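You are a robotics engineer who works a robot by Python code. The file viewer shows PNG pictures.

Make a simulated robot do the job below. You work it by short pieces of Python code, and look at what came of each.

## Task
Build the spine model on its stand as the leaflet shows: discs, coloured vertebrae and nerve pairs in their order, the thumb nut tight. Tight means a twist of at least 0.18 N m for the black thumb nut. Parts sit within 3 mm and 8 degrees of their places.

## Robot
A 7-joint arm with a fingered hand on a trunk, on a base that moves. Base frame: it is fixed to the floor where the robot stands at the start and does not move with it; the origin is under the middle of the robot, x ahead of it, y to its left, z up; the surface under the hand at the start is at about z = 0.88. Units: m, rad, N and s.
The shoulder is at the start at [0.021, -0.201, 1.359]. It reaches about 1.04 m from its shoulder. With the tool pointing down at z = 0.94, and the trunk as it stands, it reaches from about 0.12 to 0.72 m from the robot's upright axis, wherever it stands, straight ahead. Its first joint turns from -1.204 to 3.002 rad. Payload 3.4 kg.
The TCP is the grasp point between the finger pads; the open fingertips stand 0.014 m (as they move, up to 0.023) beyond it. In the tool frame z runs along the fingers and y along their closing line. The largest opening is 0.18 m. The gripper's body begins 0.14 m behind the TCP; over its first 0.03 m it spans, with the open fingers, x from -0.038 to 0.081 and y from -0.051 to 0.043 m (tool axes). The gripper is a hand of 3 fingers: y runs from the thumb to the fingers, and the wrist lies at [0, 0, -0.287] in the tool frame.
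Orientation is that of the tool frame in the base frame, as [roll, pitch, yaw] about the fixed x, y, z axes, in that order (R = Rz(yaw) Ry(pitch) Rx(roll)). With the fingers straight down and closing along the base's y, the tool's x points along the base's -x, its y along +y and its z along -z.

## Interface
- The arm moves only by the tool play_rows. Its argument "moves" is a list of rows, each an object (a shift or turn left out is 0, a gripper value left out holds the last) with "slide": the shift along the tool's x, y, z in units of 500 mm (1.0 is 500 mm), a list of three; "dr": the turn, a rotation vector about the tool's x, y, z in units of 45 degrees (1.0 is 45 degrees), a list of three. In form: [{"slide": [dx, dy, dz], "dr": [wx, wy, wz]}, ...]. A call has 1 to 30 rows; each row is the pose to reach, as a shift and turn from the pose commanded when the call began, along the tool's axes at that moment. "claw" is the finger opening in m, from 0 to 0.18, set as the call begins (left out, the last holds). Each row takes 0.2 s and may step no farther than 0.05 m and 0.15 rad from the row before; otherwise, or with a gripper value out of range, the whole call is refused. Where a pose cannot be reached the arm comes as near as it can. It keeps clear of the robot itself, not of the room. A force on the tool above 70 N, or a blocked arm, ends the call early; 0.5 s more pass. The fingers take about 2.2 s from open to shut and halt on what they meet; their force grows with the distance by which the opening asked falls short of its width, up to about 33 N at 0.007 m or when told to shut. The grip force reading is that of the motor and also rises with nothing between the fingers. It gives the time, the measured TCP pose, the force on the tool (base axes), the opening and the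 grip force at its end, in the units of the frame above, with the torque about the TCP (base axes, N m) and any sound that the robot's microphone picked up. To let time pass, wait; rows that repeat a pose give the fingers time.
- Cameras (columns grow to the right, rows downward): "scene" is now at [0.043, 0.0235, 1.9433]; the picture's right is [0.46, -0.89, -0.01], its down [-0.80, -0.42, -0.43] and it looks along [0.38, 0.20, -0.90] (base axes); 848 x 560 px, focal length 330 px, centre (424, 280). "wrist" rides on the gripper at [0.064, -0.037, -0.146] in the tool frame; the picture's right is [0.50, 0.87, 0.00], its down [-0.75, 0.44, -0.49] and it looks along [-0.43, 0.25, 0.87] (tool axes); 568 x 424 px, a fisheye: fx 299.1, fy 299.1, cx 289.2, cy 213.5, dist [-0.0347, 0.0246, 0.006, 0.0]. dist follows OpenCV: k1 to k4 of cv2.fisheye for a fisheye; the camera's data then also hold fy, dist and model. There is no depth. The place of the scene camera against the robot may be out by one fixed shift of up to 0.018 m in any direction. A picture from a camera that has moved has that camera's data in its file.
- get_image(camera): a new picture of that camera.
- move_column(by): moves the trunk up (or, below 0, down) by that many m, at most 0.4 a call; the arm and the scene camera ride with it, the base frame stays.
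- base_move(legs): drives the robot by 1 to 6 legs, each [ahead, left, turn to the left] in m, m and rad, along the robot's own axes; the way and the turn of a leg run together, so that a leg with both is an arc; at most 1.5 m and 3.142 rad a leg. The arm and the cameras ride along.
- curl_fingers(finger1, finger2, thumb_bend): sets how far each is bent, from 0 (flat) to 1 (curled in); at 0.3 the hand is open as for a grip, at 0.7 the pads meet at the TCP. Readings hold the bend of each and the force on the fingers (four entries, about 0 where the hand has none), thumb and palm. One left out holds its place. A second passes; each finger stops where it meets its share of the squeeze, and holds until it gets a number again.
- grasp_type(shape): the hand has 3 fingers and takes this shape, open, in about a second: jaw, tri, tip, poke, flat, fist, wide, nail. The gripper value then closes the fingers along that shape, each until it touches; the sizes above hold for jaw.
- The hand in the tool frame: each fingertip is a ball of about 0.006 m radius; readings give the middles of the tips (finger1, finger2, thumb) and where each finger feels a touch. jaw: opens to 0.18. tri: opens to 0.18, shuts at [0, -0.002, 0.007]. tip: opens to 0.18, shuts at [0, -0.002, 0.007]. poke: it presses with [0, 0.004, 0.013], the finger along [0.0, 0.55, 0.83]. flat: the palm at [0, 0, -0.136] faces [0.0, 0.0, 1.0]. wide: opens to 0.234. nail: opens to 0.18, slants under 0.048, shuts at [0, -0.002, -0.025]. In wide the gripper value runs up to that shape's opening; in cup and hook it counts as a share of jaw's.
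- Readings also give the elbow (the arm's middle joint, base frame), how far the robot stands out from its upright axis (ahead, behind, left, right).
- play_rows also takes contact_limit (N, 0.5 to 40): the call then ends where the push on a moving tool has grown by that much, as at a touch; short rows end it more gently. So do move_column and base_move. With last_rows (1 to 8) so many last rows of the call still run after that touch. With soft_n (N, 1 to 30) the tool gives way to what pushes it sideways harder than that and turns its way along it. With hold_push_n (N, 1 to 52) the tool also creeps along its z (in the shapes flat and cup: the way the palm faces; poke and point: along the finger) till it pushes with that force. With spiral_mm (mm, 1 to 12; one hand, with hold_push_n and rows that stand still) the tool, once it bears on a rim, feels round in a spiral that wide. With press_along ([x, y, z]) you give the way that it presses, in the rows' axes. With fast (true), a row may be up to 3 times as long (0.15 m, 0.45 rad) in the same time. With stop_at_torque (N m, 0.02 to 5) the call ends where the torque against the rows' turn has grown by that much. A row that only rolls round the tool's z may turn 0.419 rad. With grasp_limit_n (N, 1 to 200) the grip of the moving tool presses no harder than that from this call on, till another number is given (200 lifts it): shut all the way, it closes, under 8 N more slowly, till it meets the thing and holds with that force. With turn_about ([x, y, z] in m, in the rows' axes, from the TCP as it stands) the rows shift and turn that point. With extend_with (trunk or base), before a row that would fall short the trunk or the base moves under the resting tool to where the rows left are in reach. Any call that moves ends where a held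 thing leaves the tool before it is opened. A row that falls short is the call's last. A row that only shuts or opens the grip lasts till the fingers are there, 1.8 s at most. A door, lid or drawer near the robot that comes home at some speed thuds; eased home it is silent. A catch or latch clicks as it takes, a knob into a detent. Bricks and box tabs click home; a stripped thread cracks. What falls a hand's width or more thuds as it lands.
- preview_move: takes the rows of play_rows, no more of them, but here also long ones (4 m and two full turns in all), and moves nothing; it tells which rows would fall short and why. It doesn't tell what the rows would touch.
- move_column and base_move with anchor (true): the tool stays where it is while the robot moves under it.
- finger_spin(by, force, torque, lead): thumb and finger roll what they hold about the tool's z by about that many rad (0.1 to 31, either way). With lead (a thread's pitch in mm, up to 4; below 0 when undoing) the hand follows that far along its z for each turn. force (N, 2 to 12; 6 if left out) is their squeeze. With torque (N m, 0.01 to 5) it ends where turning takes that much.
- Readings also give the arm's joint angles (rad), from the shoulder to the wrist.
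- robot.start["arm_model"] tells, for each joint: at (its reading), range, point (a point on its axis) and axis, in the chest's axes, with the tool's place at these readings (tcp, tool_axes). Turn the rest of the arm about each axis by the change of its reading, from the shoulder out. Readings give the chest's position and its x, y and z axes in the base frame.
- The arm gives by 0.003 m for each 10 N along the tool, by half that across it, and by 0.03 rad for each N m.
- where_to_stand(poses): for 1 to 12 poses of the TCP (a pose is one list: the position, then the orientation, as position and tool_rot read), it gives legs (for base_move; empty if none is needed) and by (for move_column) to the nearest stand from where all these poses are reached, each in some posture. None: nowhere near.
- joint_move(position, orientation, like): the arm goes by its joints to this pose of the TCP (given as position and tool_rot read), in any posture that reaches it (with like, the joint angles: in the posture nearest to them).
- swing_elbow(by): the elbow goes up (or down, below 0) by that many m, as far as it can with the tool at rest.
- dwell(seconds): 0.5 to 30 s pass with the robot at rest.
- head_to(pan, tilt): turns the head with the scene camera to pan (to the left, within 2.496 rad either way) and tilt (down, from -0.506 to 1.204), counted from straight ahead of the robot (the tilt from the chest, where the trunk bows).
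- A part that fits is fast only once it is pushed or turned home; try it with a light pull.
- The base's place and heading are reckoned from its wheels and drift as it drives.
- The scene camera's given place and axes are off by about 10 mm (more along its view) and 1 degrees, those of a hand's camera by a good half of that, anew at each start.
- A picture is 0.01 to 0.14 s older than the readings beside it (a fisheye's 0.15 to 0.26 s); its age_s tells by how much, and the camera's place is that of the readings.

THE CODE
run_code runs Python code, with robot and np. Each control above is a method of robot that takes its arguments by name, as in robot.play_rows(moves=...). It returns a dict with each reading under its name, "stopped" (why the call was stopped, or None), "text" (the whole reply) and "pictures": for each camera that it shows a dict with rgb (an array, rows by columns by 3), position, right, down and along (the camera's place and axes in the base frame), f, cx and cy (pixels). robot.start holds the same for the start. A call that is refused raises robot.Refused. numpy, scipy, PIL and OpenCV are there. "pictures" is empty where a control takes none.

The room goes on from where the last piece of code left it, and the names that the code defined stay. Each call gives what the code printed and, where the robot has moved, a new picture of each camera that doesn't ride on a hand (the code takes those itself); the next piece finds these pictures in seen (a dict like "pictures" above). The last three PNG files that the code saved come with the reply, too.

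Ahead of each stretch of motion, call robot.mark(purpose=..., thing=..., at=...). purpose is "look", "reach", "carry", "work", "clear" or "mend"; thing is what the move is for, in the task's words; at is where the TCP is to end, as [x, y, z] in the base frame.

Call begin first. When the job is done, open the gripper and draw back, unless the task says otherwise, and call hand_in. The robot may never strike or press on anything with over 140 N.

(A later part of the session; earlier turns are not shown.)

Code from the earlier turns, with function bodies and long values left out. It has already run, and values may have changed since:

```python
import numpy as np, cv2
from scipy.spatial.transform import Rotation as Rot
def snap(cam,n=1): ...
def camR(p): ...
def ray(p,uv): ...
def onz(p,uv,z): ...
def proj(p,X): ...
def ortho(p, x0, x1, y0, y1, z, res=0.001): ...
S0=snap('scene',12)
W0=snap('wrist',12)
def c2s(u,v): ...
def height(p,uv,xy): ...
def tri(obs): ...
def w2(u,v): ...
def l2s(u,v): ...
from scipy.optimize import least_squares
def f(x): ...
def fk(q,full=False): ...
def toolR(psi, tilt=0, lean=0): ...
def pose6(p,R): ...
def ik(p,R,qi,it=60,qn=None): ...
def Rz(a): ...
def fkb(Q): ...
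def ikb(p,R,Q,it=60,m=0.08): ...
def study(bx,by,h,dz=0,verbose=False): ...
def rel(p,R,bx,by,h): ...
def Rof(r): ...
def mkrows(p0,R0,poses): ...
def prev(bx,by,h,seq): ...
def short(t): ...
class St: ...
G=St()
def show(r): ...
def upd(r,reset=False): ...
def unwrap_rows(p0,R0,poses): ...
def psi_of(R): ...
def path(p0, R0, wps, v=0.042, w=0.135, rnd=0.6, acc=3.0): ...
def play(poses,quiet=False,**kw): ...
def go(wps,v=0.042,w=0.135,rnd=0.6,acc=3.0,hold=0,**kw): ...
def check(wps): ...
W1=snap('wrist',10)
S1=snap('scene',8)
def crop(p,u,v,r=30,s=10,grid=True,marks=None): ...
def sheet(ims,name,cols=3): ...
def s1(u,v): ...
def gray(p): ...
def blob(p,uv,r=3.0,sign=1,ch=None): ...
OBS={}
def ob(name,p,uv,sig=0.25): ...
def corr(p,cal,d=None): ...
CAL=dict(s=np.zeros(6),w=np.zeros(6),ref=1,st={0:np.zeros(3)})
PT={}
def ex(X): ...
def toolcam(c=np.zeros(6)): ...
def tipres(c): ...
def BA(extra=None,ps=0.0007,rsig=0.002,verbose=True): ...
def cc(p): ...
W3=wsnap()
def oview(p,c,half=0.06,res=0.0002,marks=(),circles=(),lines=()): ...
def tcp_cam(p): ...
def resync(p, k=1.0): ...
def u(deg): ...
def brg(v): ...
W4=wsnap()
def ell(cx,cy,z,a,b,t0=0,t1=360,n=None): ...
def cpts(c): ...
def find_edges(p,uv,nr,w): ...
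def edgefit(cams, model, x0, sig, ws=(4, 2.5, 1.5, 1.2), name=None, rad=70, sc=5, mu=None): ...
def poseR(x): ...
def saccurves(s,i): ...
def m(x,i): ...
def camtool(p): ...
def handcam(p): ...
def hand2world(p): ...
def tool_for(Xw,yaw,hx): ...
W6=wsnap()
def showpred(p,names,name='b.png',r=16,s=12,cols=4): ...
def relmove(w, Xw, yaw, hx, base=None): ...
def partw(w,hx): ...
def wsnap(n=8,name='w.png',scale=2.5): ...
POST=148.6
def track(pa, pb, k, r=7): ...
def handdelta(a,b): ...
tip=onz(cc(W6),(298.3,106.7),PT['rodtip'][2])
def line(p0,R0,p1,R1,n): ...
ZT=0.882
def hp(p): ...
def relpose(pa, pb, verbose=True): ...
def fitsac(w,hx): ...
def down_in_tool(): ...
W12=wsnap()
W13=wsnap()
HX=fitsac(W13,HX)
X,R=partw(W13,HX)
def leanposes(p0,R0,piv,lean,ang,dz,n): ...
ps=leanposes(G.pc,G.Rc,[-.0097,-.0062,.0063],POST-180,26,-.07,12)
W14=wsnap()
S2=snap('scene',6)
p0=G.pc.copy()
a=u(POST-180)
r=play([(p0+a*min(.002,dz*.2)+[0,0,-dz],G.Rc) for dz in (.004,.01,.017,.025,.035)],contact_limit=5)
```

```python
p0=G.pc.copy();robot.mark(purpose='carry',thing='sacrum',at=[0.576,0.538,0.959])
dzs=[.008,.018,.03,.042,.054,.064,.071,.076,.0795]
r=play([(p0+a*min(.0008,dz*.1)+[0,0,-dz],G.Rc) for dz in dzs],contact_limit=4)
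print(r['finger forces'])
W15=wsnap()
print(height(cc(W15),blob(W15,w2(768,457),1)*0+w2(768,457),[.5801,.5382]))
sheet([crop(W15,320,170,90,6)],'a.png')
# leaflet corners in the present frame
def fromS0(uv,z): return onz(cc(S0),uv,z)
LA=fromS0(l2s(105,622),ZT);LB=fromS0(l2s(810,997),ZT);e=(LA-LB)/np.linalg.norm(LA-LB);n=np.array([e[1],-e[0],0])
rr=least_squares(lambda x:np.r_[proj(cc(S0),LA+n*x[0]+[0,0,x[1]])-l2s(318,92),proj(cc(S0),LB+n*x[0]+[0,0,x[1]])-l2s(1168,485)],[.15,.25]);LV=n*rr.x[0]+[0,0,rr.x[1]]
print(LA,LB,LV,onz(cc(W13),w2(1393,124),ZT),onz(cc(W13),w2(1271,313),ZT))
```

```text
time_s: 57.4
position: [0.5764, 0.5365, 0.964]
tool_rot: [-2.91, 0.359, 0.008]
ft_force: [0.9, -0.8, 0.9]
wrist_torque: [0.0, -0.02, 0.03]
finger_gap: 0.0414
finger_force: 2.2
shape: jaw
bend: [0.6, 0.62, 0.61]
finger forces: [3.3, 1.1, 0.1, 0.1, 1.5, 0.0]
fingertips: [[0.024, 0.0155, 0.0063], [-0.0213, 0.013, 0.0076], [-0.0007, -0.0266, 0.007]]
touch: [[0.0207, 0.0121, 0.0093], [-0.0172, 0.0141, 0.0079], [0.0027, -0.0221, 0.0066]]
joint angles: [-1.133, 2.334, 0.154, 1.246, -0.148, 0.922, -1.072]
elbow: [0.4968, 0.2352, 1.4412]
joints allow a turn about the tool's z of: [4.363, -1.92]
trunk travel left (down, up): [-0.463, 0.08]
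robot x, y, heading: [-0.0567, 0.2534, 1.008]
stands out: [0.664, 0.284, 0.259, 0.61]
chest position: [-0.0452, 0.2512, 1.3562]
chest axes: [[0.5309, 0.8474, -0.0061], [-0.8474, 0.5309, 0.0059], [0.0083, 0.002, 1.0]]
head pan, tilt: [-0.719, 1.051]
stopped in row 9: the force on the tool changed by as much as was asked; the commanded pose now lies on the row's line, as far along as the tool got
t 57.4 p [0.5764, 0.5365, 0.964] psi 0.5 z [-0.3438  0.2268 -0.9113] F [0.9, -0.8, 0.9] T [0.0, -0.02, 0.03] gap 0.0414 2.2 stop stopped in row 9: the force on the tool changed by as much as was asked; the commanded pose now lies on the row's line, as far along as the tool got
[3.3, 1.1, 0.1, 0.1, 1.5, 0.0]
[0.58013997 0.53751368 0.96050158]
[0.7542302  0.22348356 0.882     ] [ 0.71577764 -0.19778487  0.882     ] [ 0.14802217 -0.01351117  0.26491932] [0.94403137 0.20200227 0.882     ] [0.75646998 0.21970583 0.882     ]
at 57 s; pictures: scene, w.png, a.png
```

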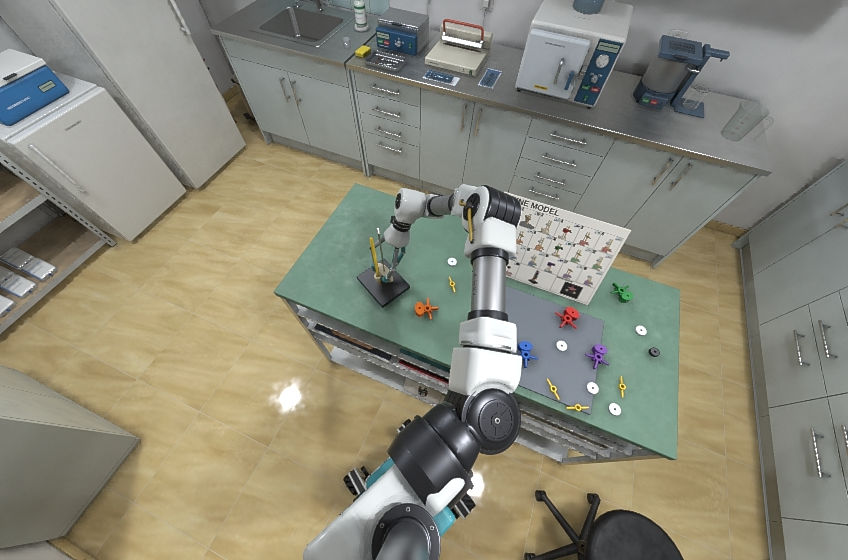

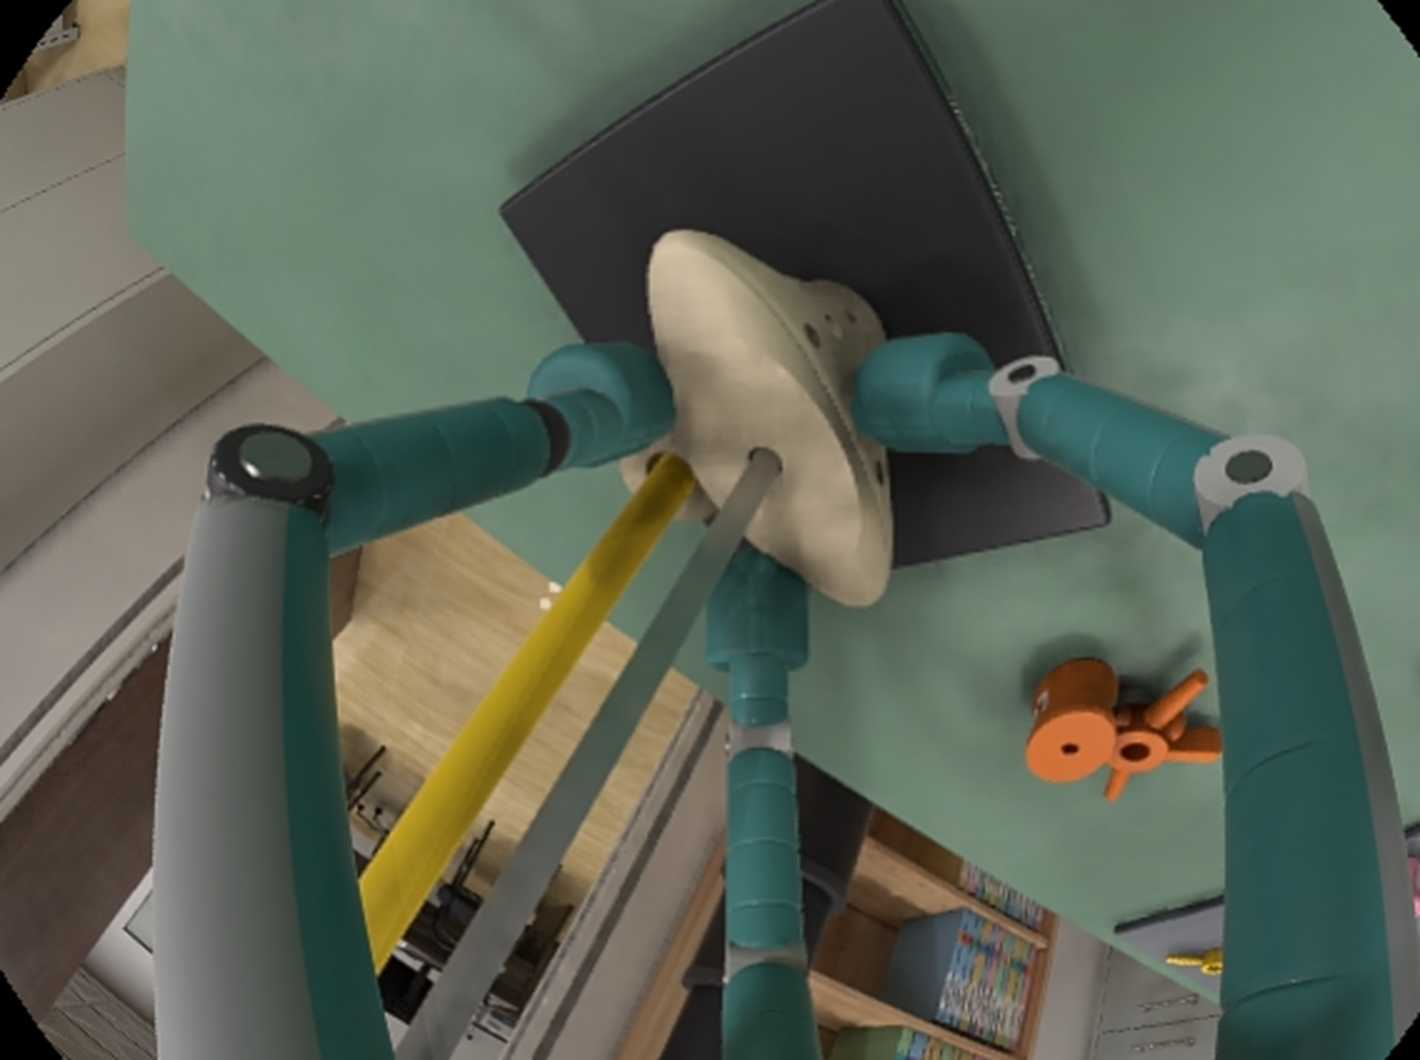

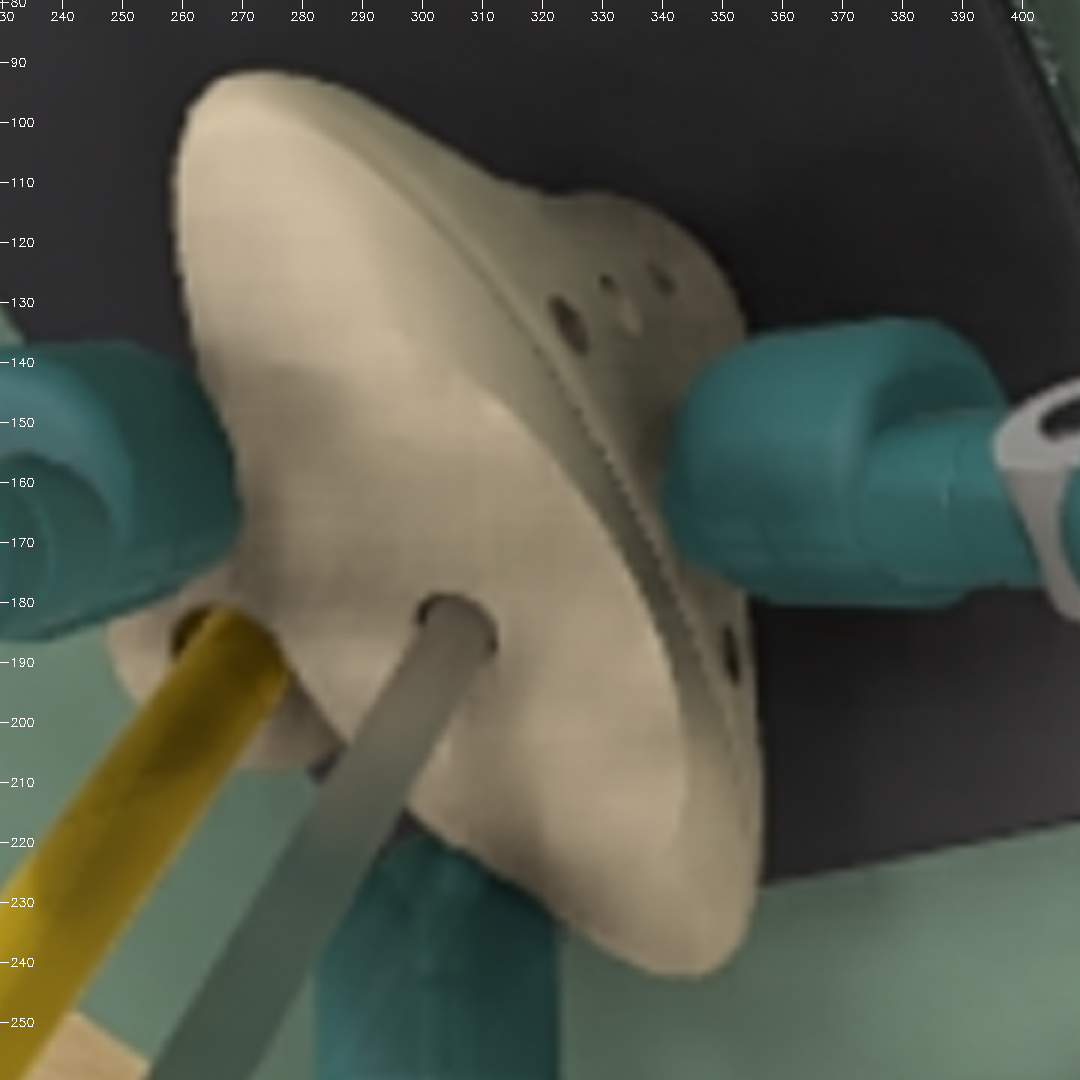

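```python
sheet([crop(W4,25,228,30,10),crop(W3,35,200,30,10),crop(W0,449,302,15,20),crop(S1,499,299,15,20)],'a.png',2)
ims=[oview(cc(S0),PT[k],0.03,0.0002,circles=[(PT[k],.018)]) for k in('d1','d2','d3','d4','d5','d6')]+[oview(cc(W0),PT[k],0.03,0.0002,circles=[(PT[k],.018)]) for k in('d1','d2','d3','d4','d5','d6')]
sheet(ims,'b.png',6)
def leafview(p,W=1400):
    Wd=np.linalg.norm(LA-LB);H=int(W*np.linalg.norm(LV)/Wd);a,b=np.meshgrid(np.arange(W)/W,1-np.arange(H)/H)
    X=LA+a[...,None]*(LB-LA)+b[...,None]*LV;uv=proj(cc(p),X.reshape(-1,3)).reshape(H,W,2).astype(np.float32)
    return cv2.remap(p['rgb'],uv[...,0],uv[...,1],cv2.INTER_CUBIC)
sheet([leafview(W0,900),leafview(W6,900),leafview(W4,900),leafview(W1,900)],'c.png',2)
```

```text
at 57 s; pictures: a.png, b.png, c.png
```

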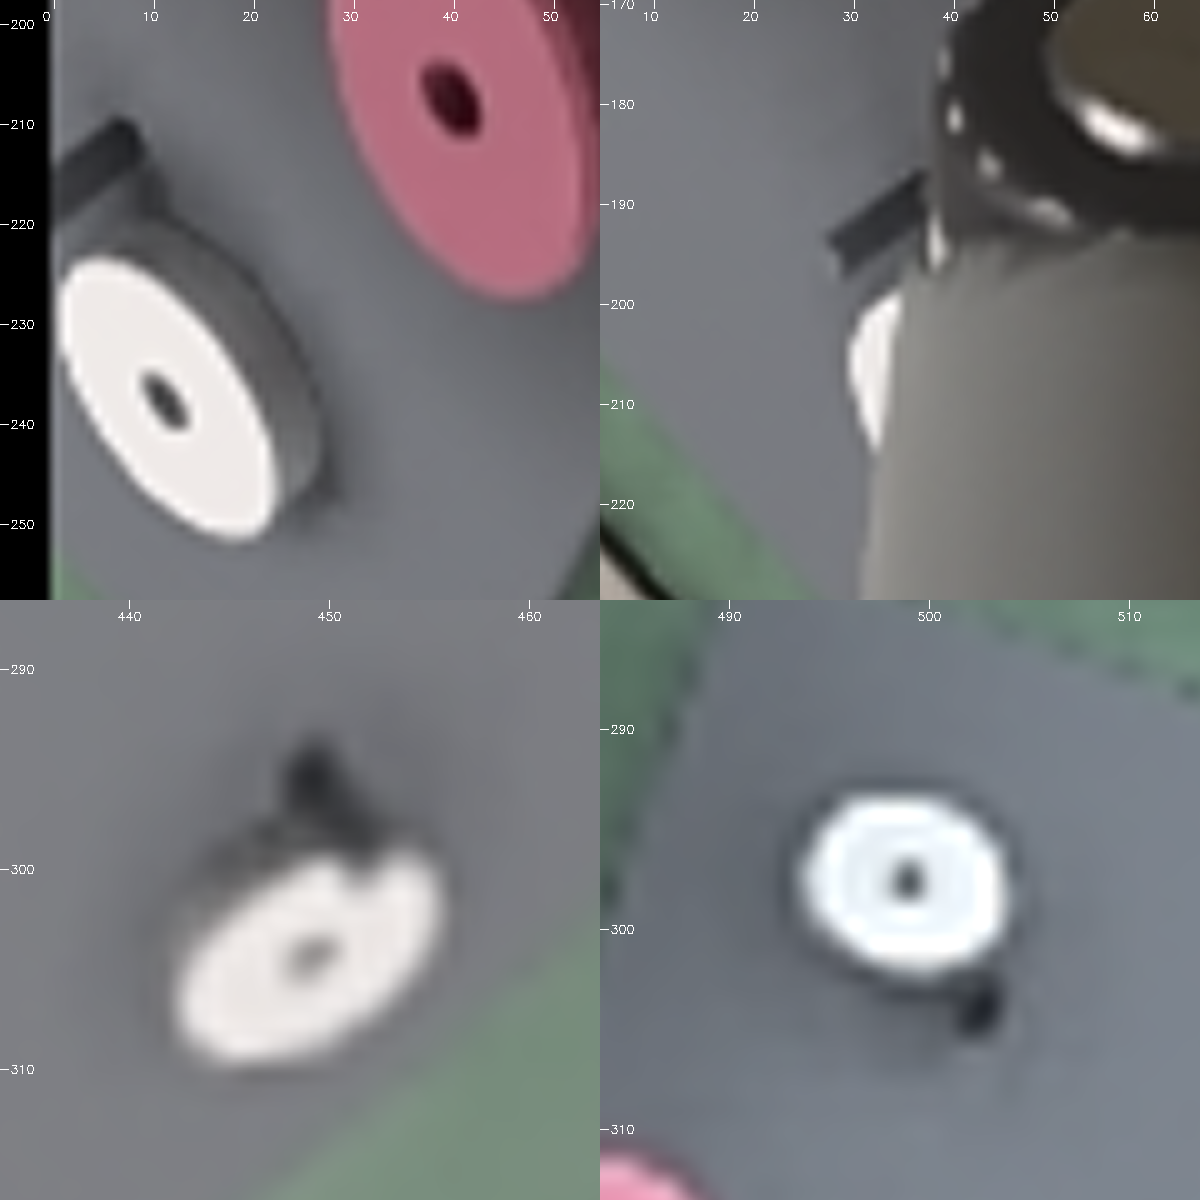

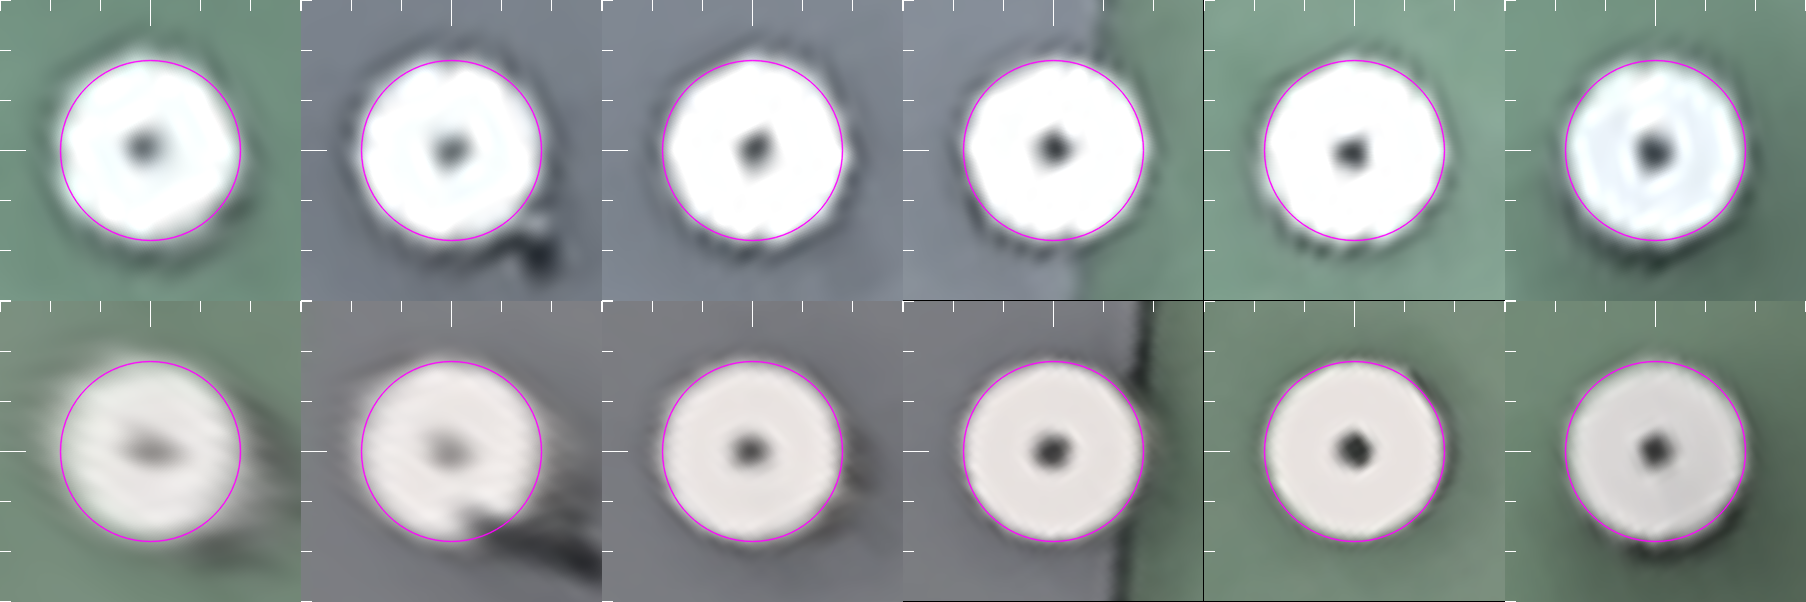

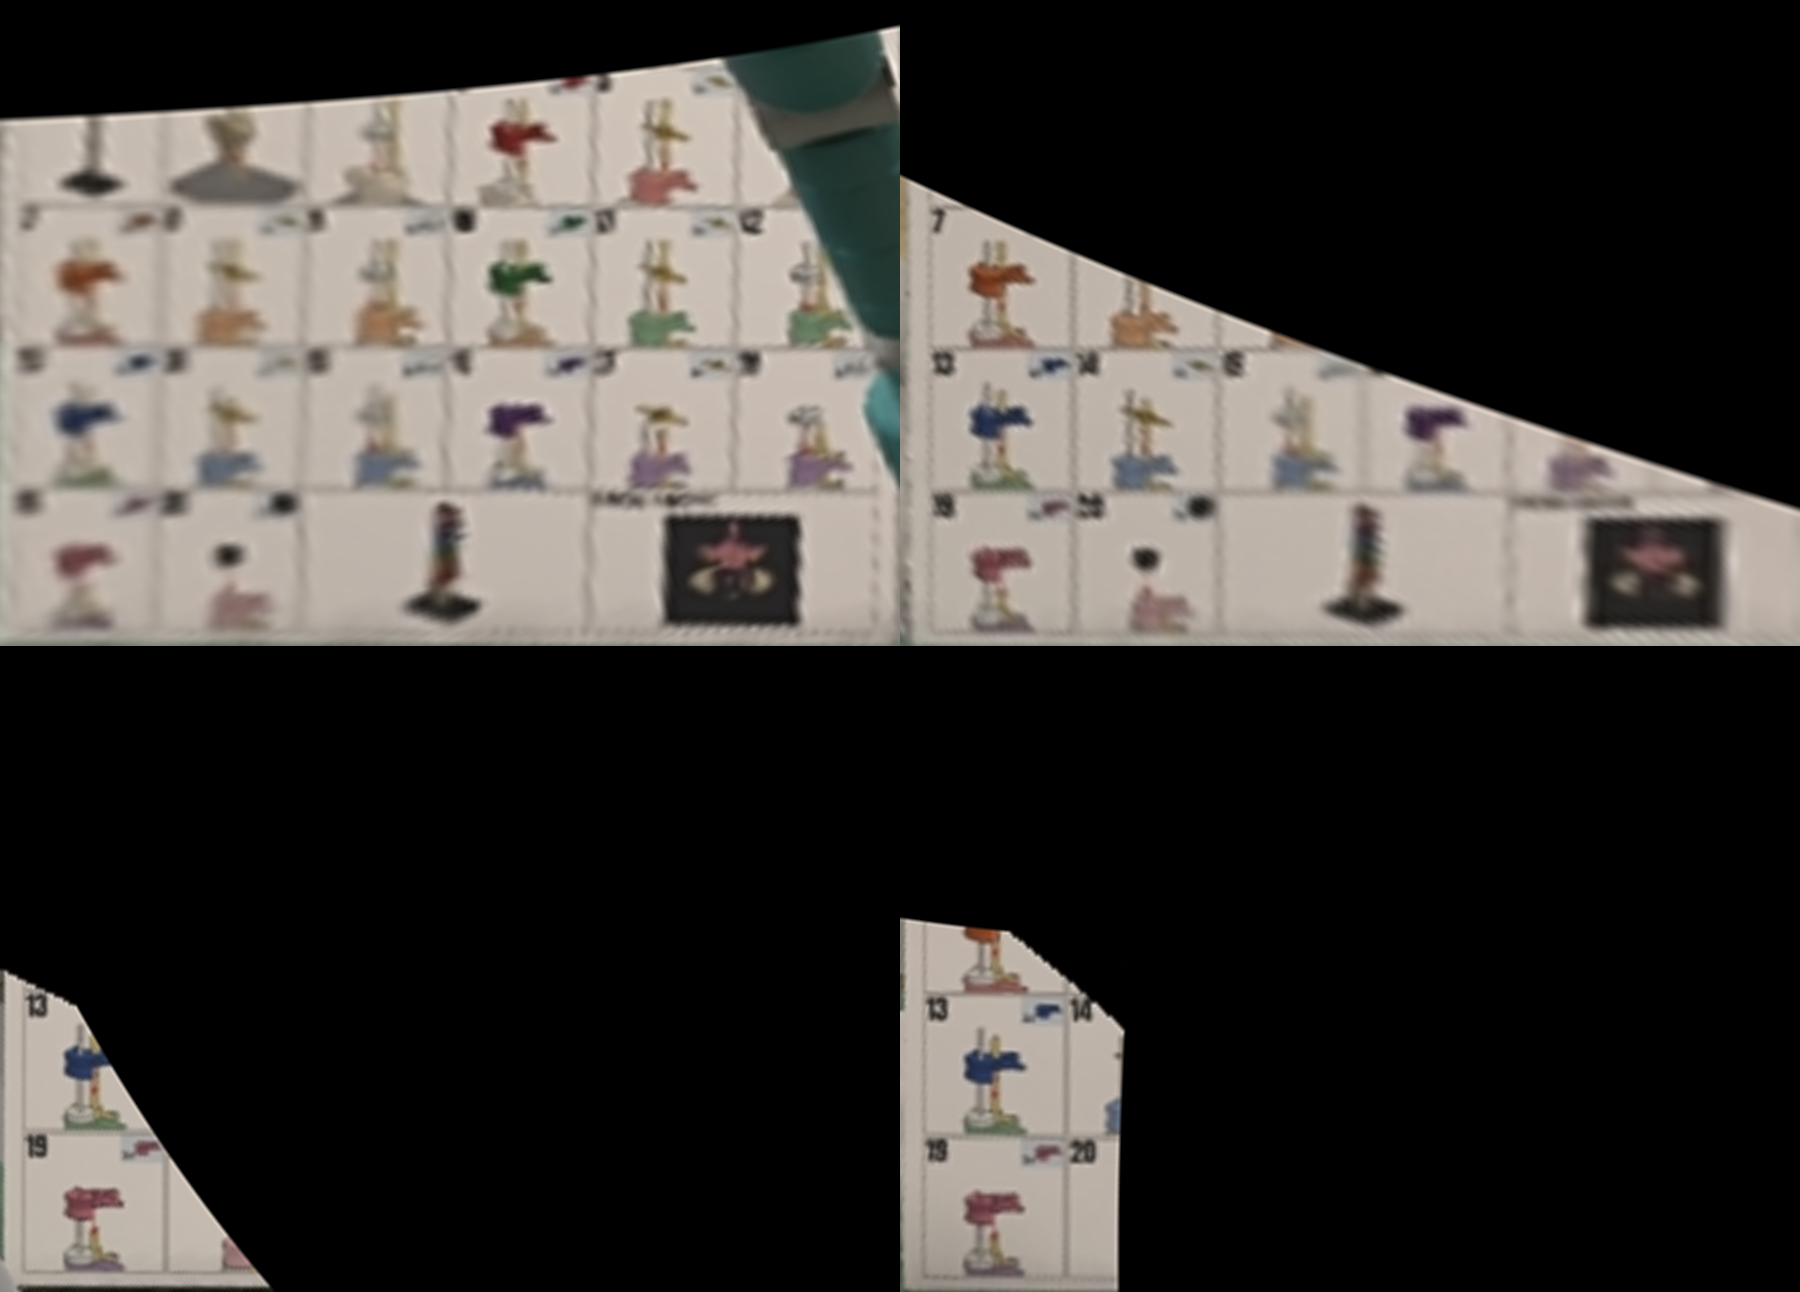

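```python
def fingerpt(uv,ang):
    c=toolcam(CAL['w']);d=ray(c,uv)[0];n=np.array([-np.sin(np.radians(ang)),np.cos(np.radians(ang)),0]);t=-(c['position']@n)/(d@n);X=c['position']+t*d;return np.array([X@u(ang),X[2]]).round(3)
print('open',fingerpt(w2(155,470),-90),fingerpt(w2(322,320),-90),fingerpt(w2(1365,470),30),fingerpt(w2(1225,310),30))
print('.109',fingerpt(w2(148,470),-90),fingerpt(w2(412,375),-90),fingerpt(w2(1362,470),30),fingerpt(w2(1145,360),30))
print('.04',fingerpt(w2(278,485),-90),fingerpt(w2(562,440),-90),fingerpt(w2(1243,485),30),fingerpt(w2(1010,410),30),fingerpt(w2(240,1050),-90),fingerpt(w2(1320,1050),30))
print(tri([(cc(W4),(8,212)),(cc(W0),(449,295)),(cc(S1),(502.5,304))]),tri([(cc(W3),(28.5,195)),(cc(W0),(451.5,299.5))]),PT['d2'])
```

```text
open [ 0.079 -0.077] [ 0.086 -0.024] [ 0.079 -0.077] [ 0.093 -0.026]
.109 [ 0.08  -0.078] [ 0.066 -0.028] [ 0.079 -0.077] [ 0.073 -0.028]
.04 [ 0.067 -0.069] [ 0.039 -0.025] [ 0.065 -0.068] [ 0.048 -0.022] [ 0.043 -0.125] [ 0.038 -0.127]
(array([0.61840468, 0.09999747, 0.88851804]), [array([-0.5,  1. ]), array([-0.3,  0. ]), array([-0.2,  0.3])]) (array([0.61716057, 0.098992  , 0.90550614]), [array([-0.,  0.]), array([ 0., -0.])]) [0.63666708 0.11762194 0.89706509]
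at 57 s; pictures: none, as the robot has not moved
```

```python
ROD=np.array([.5801,.5382,1.1903]);CORD=np.array([.5566,.5530,1.172])
def handpts(gap):
    r=(gap+.012)/2;rk=np.interp(r,[.006,.025,.06,.1],[.056,.067,.08,.08]);P=[]
    for a in (30,150,-90):
        ch=[(.03,-.138,.009),(rk,-.072,.011),(r+np.interp(r,[.025,.06,.096],[.018,.009,-.006]),-.025,.009),(r+np.interp(r,[.025,.06,.096],[.009,.005,-.003]),-.009,.012),(r,.007,.006)]
        for c0,c1 in zip(ch[:-1],ch[1:]):
            for s in np.linspace(0,1,7):
                c=np.array(c0)*(1-s)+np.array(c1)*s;P.append([*(c[0]*u(a))[:2],c[1],c[2]])
    for z in (-.141,-.16,-.18,-.21,-.24,-.27,-.3):
        for a in range(0,360,15): P.append([*((.04 if z>-.2 else .047)*u(a))[:2],z,.005])
    for rr in (0,.01,.02,.03):
        for a in range(0,360,30): P.append([*(rr*u(a))[:2],-.141,.005])
    P+=[[.07,-.041,-.16,.022],[.05,-.03,-.18,.015]]
    return np.array(P)
def clear(poses,gap,verbose=True):
    H=handpts(gap);out=dict(rod=9,cord=9,leaf=9,table=9)
    e1=(LB-LA);e2=LV;nn=np.cross(e1,e2);nn/=np.linalg.norm(nn)
    for p,R in poses:
        X=H[:,:3]@R.T+p
        for k,T,rr in(('rod',ROD,.003),('cord',CORD,.005)):
            d=np.hypot(np.linalg.norm(X[:,:2]-T[:2],axis=1),np.maximum(0,X[:,2]-T[2]+rr))-H[:,3]-rr;out[k]=min(out[k],d.min())
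        a=np.clip((X-LA)@e1/(e1@e1),0,1);b=np.clip((X-LA)@e2/(e2@e2),0,1)
        out['leaf']=min(out['leaf'],(np.linalg.norm(X-LA-a[:,None]*e1-b[:,None]*e2,axis=1)-H[:,3]).min())
        out['table']=min(out['table'],(X[:,2]-H[:,3]).min()-ZT)
    if verbose: print('clear',{k:round(float(v),3) for k,v in out.items()})
    return min(out['rod'],out['cord'],out['leaf'])
ANT=POST-180
D=PT['d1'];p0,R0=G.pc.copy(),G.Rc.copy()
wp=[(p0+[0,0,.025]+.008*a,R0),(p0+[0,0,.045]+.09*a,R0),(np.r_[D[:2]+[-.03,.05],.99],toolR(352)),(np.r_[D[:2],.935],toolR(350))]
ps=path(p0,R0,wp);clear(ps,.085);print(check(wp),len(ps))
robot.mark(purpose='clear',thing='sacrum',at=[float(v) for v in wp[1][0]])
play([(p0,R0)],claw=0.085)
robot.mark(purpose='reach',thing='disc 1',at=[float(D[0]),float(D[1]),.896])
play(ps+[ps[-1]]*2)
W16=wsnap()
```

```text
clear {'rod': 0.017, 'cord': 0.028, 'leaf': 0.05, 'table': 0.04}
every row is in reach 10
t 59.4 p [0.5763, 0.5367, 0.9636] psi 0.5 z [-0.3447  0.2268 -0.9109] F [-0.6, 0.5, -0.3] T [0.02, -0.01, 0.0] gap 0.0845 0.0 stop None
t 62.1 p [0.7428, 0.3223, 0.934] psi 350.1 z [ 0.0014 -0.0039 -1.    ] F [-0.3, 0.6, 0.3] T [-0.02, 0.0, -0.04] gap 0.0845 0.1 stop None
at 62 s; pictures: scene, w.png
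```

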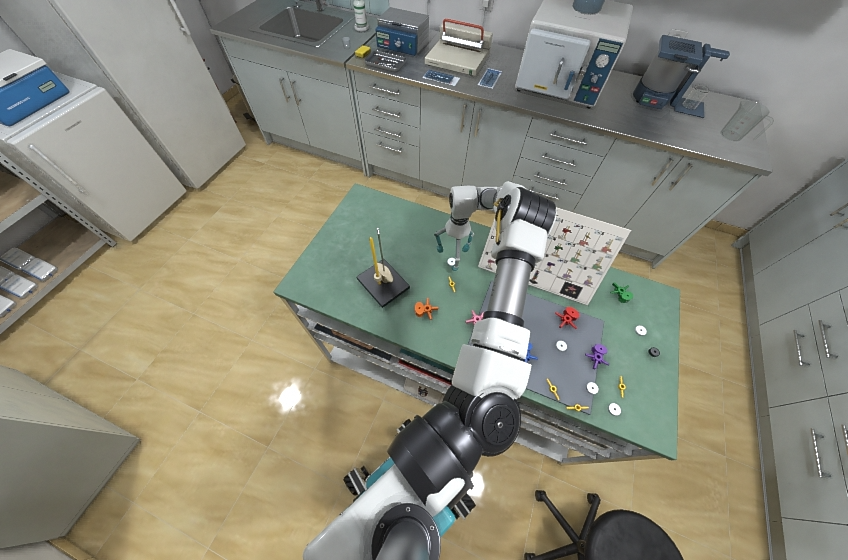

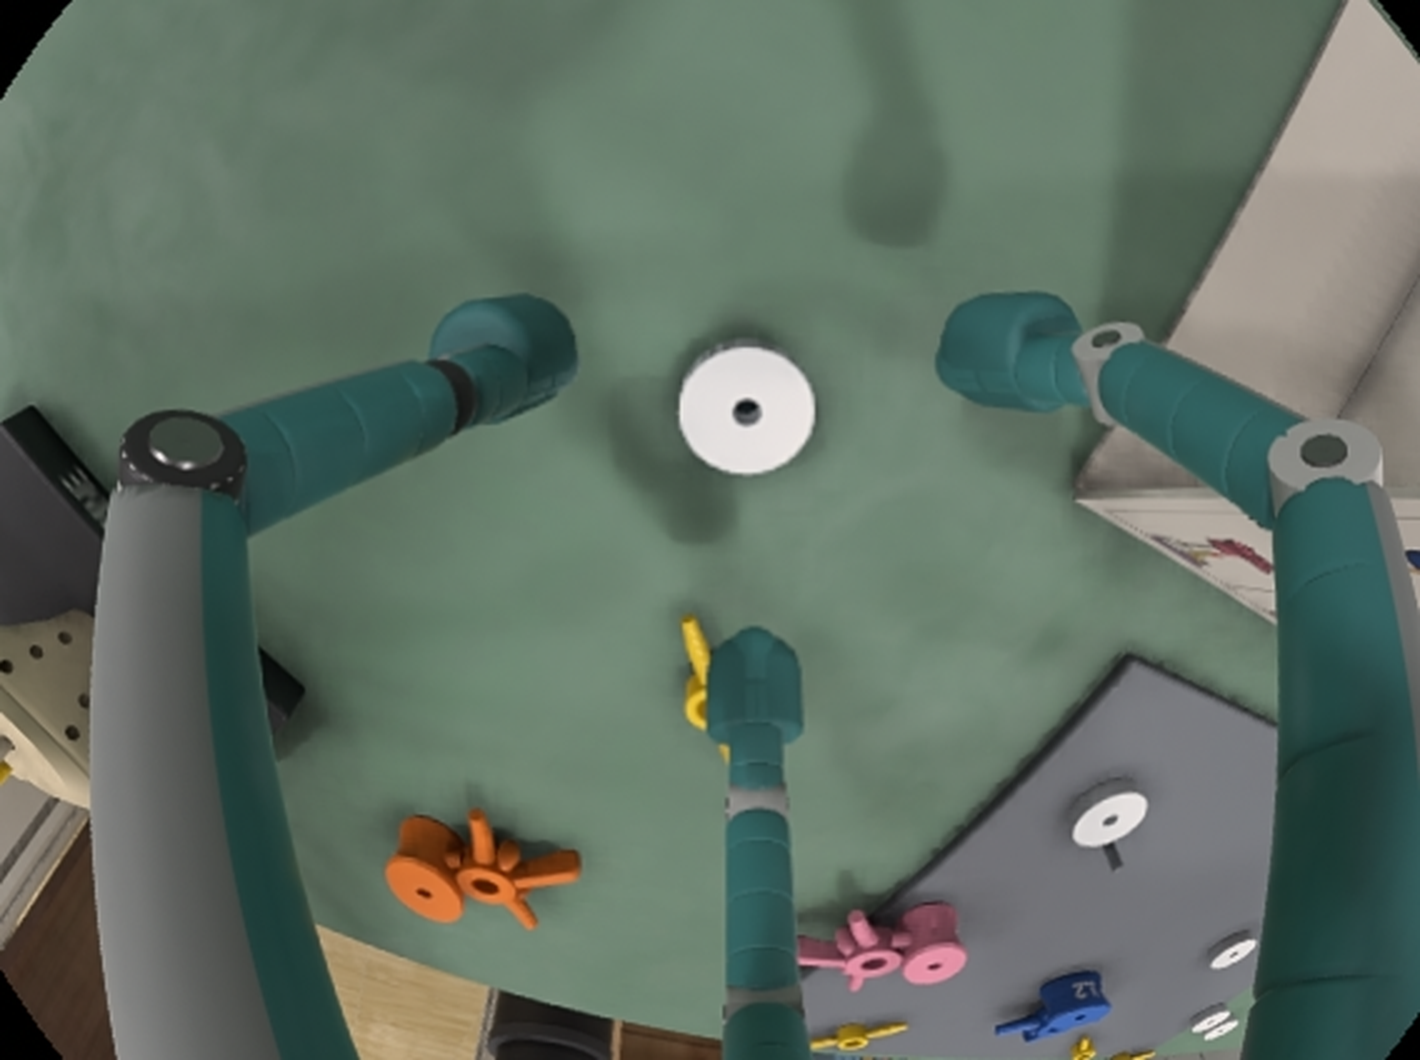

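```python
ob('d1',W16,(298.3,164.0),.3);ob('org',W16,blob(W16,w2(424,893),4),.25);ob('pink',W16,blob(W16,w2(935,966),3.5),.3);ob('d2',W16,blob(W16,w2(1110,820),3.5),.25);ob('orgR',W16,blob(W16,w2(486,887),7),.4);ob('mB',W16,w2(1128,658),.7);ob('d3',W16,blob(W16,w2(1233,951),2.2),.4)
ob('org',W14,blob(W14,(431.6,221),4.5),.2);ob('cordtip',W14,(163.2,353),.5);ob('pD',W14,(262.4,53.8),.4);ob('pB',W14,(437.6,141.5),.6);ob('n1',W14,(554.9,181.9),.3);ob('mA',W14,(450.8,312.8),.6);ob('tA',W14,(104.3,67.5),.6);ob('rodbase',W14,(361.8,88.2),.5);ob('cordbase',W14,(336.5,98.3),.6)
sd=BA(ex,ps=0.001,rsig=0.003)
for k in ['d1','d2','org','orgR','rodtip','cordtip','rodbase','cordbase','mA','mB','tA','n1','n2','red']: print(k,PT[k].round(4),(sd[k]*1000).round(1))
def disccurves(s,camang=None):
    r,rh,h=s;cs=[ell(0,0,0,r,r,0,360,90),ell(0,0,0,rh,rh,0,360,24)]
    if camang is not None: cs+=[ell(0,0,-h,r,r,camang-35,camang+35,16),ell(0,0,-h,rh,rh,camang+150,camang+210,5)]
    return cs
ca=brg(cc(W16)['position']-PT['d1'])
x,sdv,info=edgefit([cc(W16)],lambda x,i:(np.eye(3),x[:3],disccurves(x[3:],ca)),np.r_[PT['d1'],.018,.0035,.008],[.002,.002,.0003,.001,.001,.003],ws=(2,1.5,1.2),name='a.png',rad=40,sc=10)
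print(x.round(4),sdv.round(4),info);DS=x[3:];DX=x[:3]
```

```text
cost 89.62152467895731 n 502 s [ 0.0218  0.0171 -0.0193  0.0123  0.0062 -0.0116] 
w [-0.     -0.0031  0.0051 -0.0065  0.0037  0.0135] +- [0.0012 0.0014 0.0015 0.0003 0.0003 0.0004] {0: array([-0.00375107,  0.00073209, -0.01026555])} 
tips [ 0.6  0.4  0.7 -0.8 -0.4  0.3  0.4  0.2  1.4 -0.3 -0.9 -1.1 -1.2  1.5
 -0.3 -1.5 -0.3  1.8]
s [-1.  -0.5 -0.8 -0.  -0.2  0.3] rms 0.52 []
s [ 0.6 -0.5  1.1  0.1  0.1 -0.3] rms 0.40 []
w [ 0.6  0.3 -1.   0.   0.   0.2] rms 0.78 []
w [ 0.9 -0.1 -0.4  0.1  0.   0.1] rms 0.73 []
w [-1.5 -0.8  4.  -1.  -0.7  0. ] rms 0.56 []
w [ 0.7 -0.3  1.6 -0.7  0.2  0.6] rms 0.60 []
w [2.5 1.5 0.  0.6 0.2 0.8] rms 0.57 []
w [ 3.  -1.2 -0.3  0.8  0.6  0.5] rms 0.50 []
w [-2.6 -1.6  0.4  0.7  0.8  0.8] rms 0.59 []
w [-1.8 -2.  -7.1 -0.  -0.3 -0.6] rms 0.55 []
w [-1.8  0.  -0.2  0.   0.2 -0.6] rms 0.27 []
w [-2.1  0.5 -0.3 -0.3 -0.7 -1.5] rms 0.48 []
w [ 1.1 -2.3  1.9 -0.2 -0.3 -0.3] rms 0.41 []
d1 [0.7417 0.3233 0.8904] [0.6 0.6 0.9]
d2 [0.635  0.1178 0.8984] [0.7 0.8 0.9]
org [0.5041 0.381  0.9075] [0.5 0.4 0.8]
orgR [0.5156 0.3556 0.9012] [0.5 0.5 0.8]
rodtip [0.5806 0.537  1.1916] [0.5 0.5 0.6]
cordtip [0.5572 0.5518 1.1718] [0.5 0.5 0.6]
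rodbase [0.5809 0.5375 0.9003] [0.6 0.6 1. ]
cordbase [0.5573 0.5526 0.9007] [0.6 0.6 1. ]
mA [0.3699 0.1919 0.8862] [0.7 0.7 1. ]
mB [0.705  0.1601 0.8858] [0.8 0.9 1. ]
tA [0.4155 0.9115 0.8818] [1.2 1.4 1.4]
n1 [0.6439 0.2977 0.8921] [0.6 0.6 0.9]
n2 [0.403  0.1236 0.9005] [0.7 0.8 1. ]
red [ 0.6487 -0.136   0.9159] [1.2 1.3 1.2]
[0.7414 0.3232 0.8904 0.0175 0.0036 0.0087] [0.0001 0.0001 0.0003 0.     0.0001 0.0003] [(np.float64(0.99), 0.14)]
at 62 s; pictures: a.png
```

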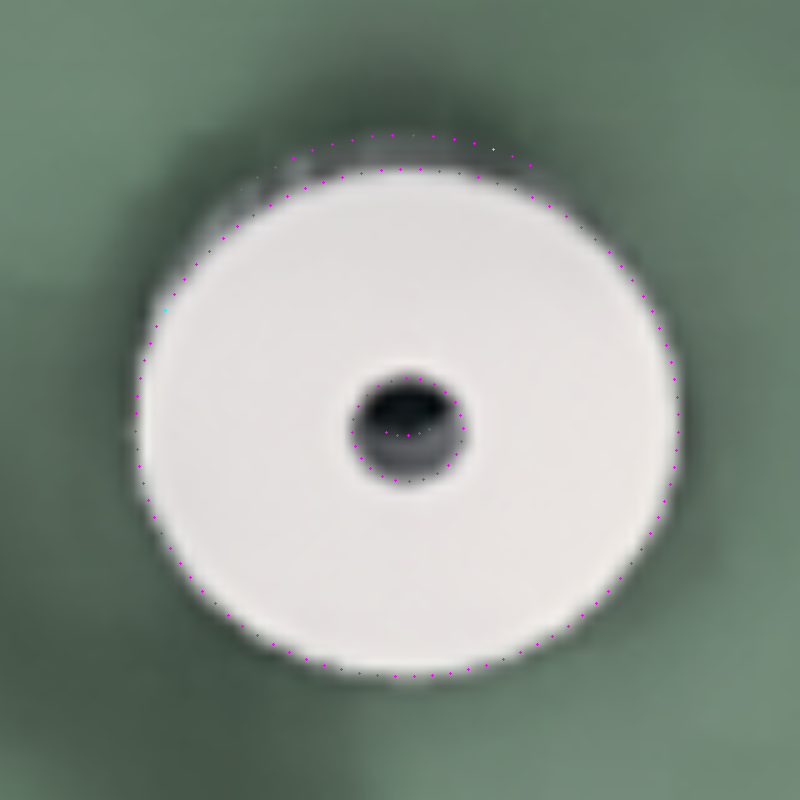

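```python
def shift_to(w,X):
    # commanded position that puts the true TCP at X, from picture w
    return w['cmd'][0]+(np.array(X)-hand2world(w)[1])
Rh,th=hand2world(W16);print(th,W16['cmd'][0],Rh[:,2])
g=shift_to(W16,[DX[0],DX[1],0.893]);R=toolR(350)
ps=[(np.r_[g[:2],g[2]+dz],R) for dz in (.032,.022,.013,.007,.004,.002,0)]
r=play(ps,claw=0.052,contact_limit=2.5)
W17=wsnap()
im=crop(W17,300,190,45,14);im=np.clip((im.astype(float)-40)*2.2,0,255).astype(np.uint8);sheet([im],'a.png')
```

```text
[0.74326395 0.32279215 0.93478682] [0.74269202 0.3237595  0.935     ] [3.43934057e-04 1.22380833e-03 9.99999192e-01]
time_s: 64.9
position: [0.7421, 0.3241, 0.8945]
tool_rot: [3.14, -0.002, -0.172]
ft_force: [0.0, 1.2, 0.3]
wrist_torque: [0.03, -0.05, 0.03]
finger_gap: 0.0531
finger_force: 0.0
shape: jaw
bend: [0.58, 0.58, 0.58]
finger forces: [0.1, 0.0, 0.0, 0.0, 0.5, 0.1]
fingertips: [[0.028, 0.0165, 0.007], [-0.0277, 0.0174, 0.0071], [0.0, -0.0328, 0.0068]]
touch: [-, -, [-0.0009, -0.0352, 0.0144]]
joint angles: [-1.117, 2.194, -0.093, 1.119, -0.41, 0.756, -1.007]
elbow: [0.5066, 0.1751, 1.4237]
joints allow a turn about the tool's z of: [4.363, -1.92]
trunk travel left (down, up): [-0.462, 0.08]
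robot x, y, heading: [-0.0567, 0.2534, 1.008]
stands out: [0.566, 0.284, 0.259, 0.748]
chest position: [-0.0454, 0.2495, 1.3568]
chest axes: [[0.5309, 0.8474, -0.0058], [-0.8474, 0.531, 0.0064], [0.0085, 0.0015, 1.0]]
head pan, tilt: [-0.719, 1.051]
stopped in row 7: the force on the tool changed by as much as was asked; the commanded pose now lies on the row's line, as far along as the tool got
t 64.9 p [0.7421, 0.3241, 0.8945] psi 350.1 z [ 0.0017 -0.0019 -1.    ] F [0.0, 1.2, 0.3] T [0.03, -0.05, 0.03] gap 0.0531 0.0 stop stopped in row 7: the force on the tool changed by as much as was asked; the commanded pose now lies on the row's line, as far along as the tool got
at 65 s; pictures: scene, w.png, a.png
```

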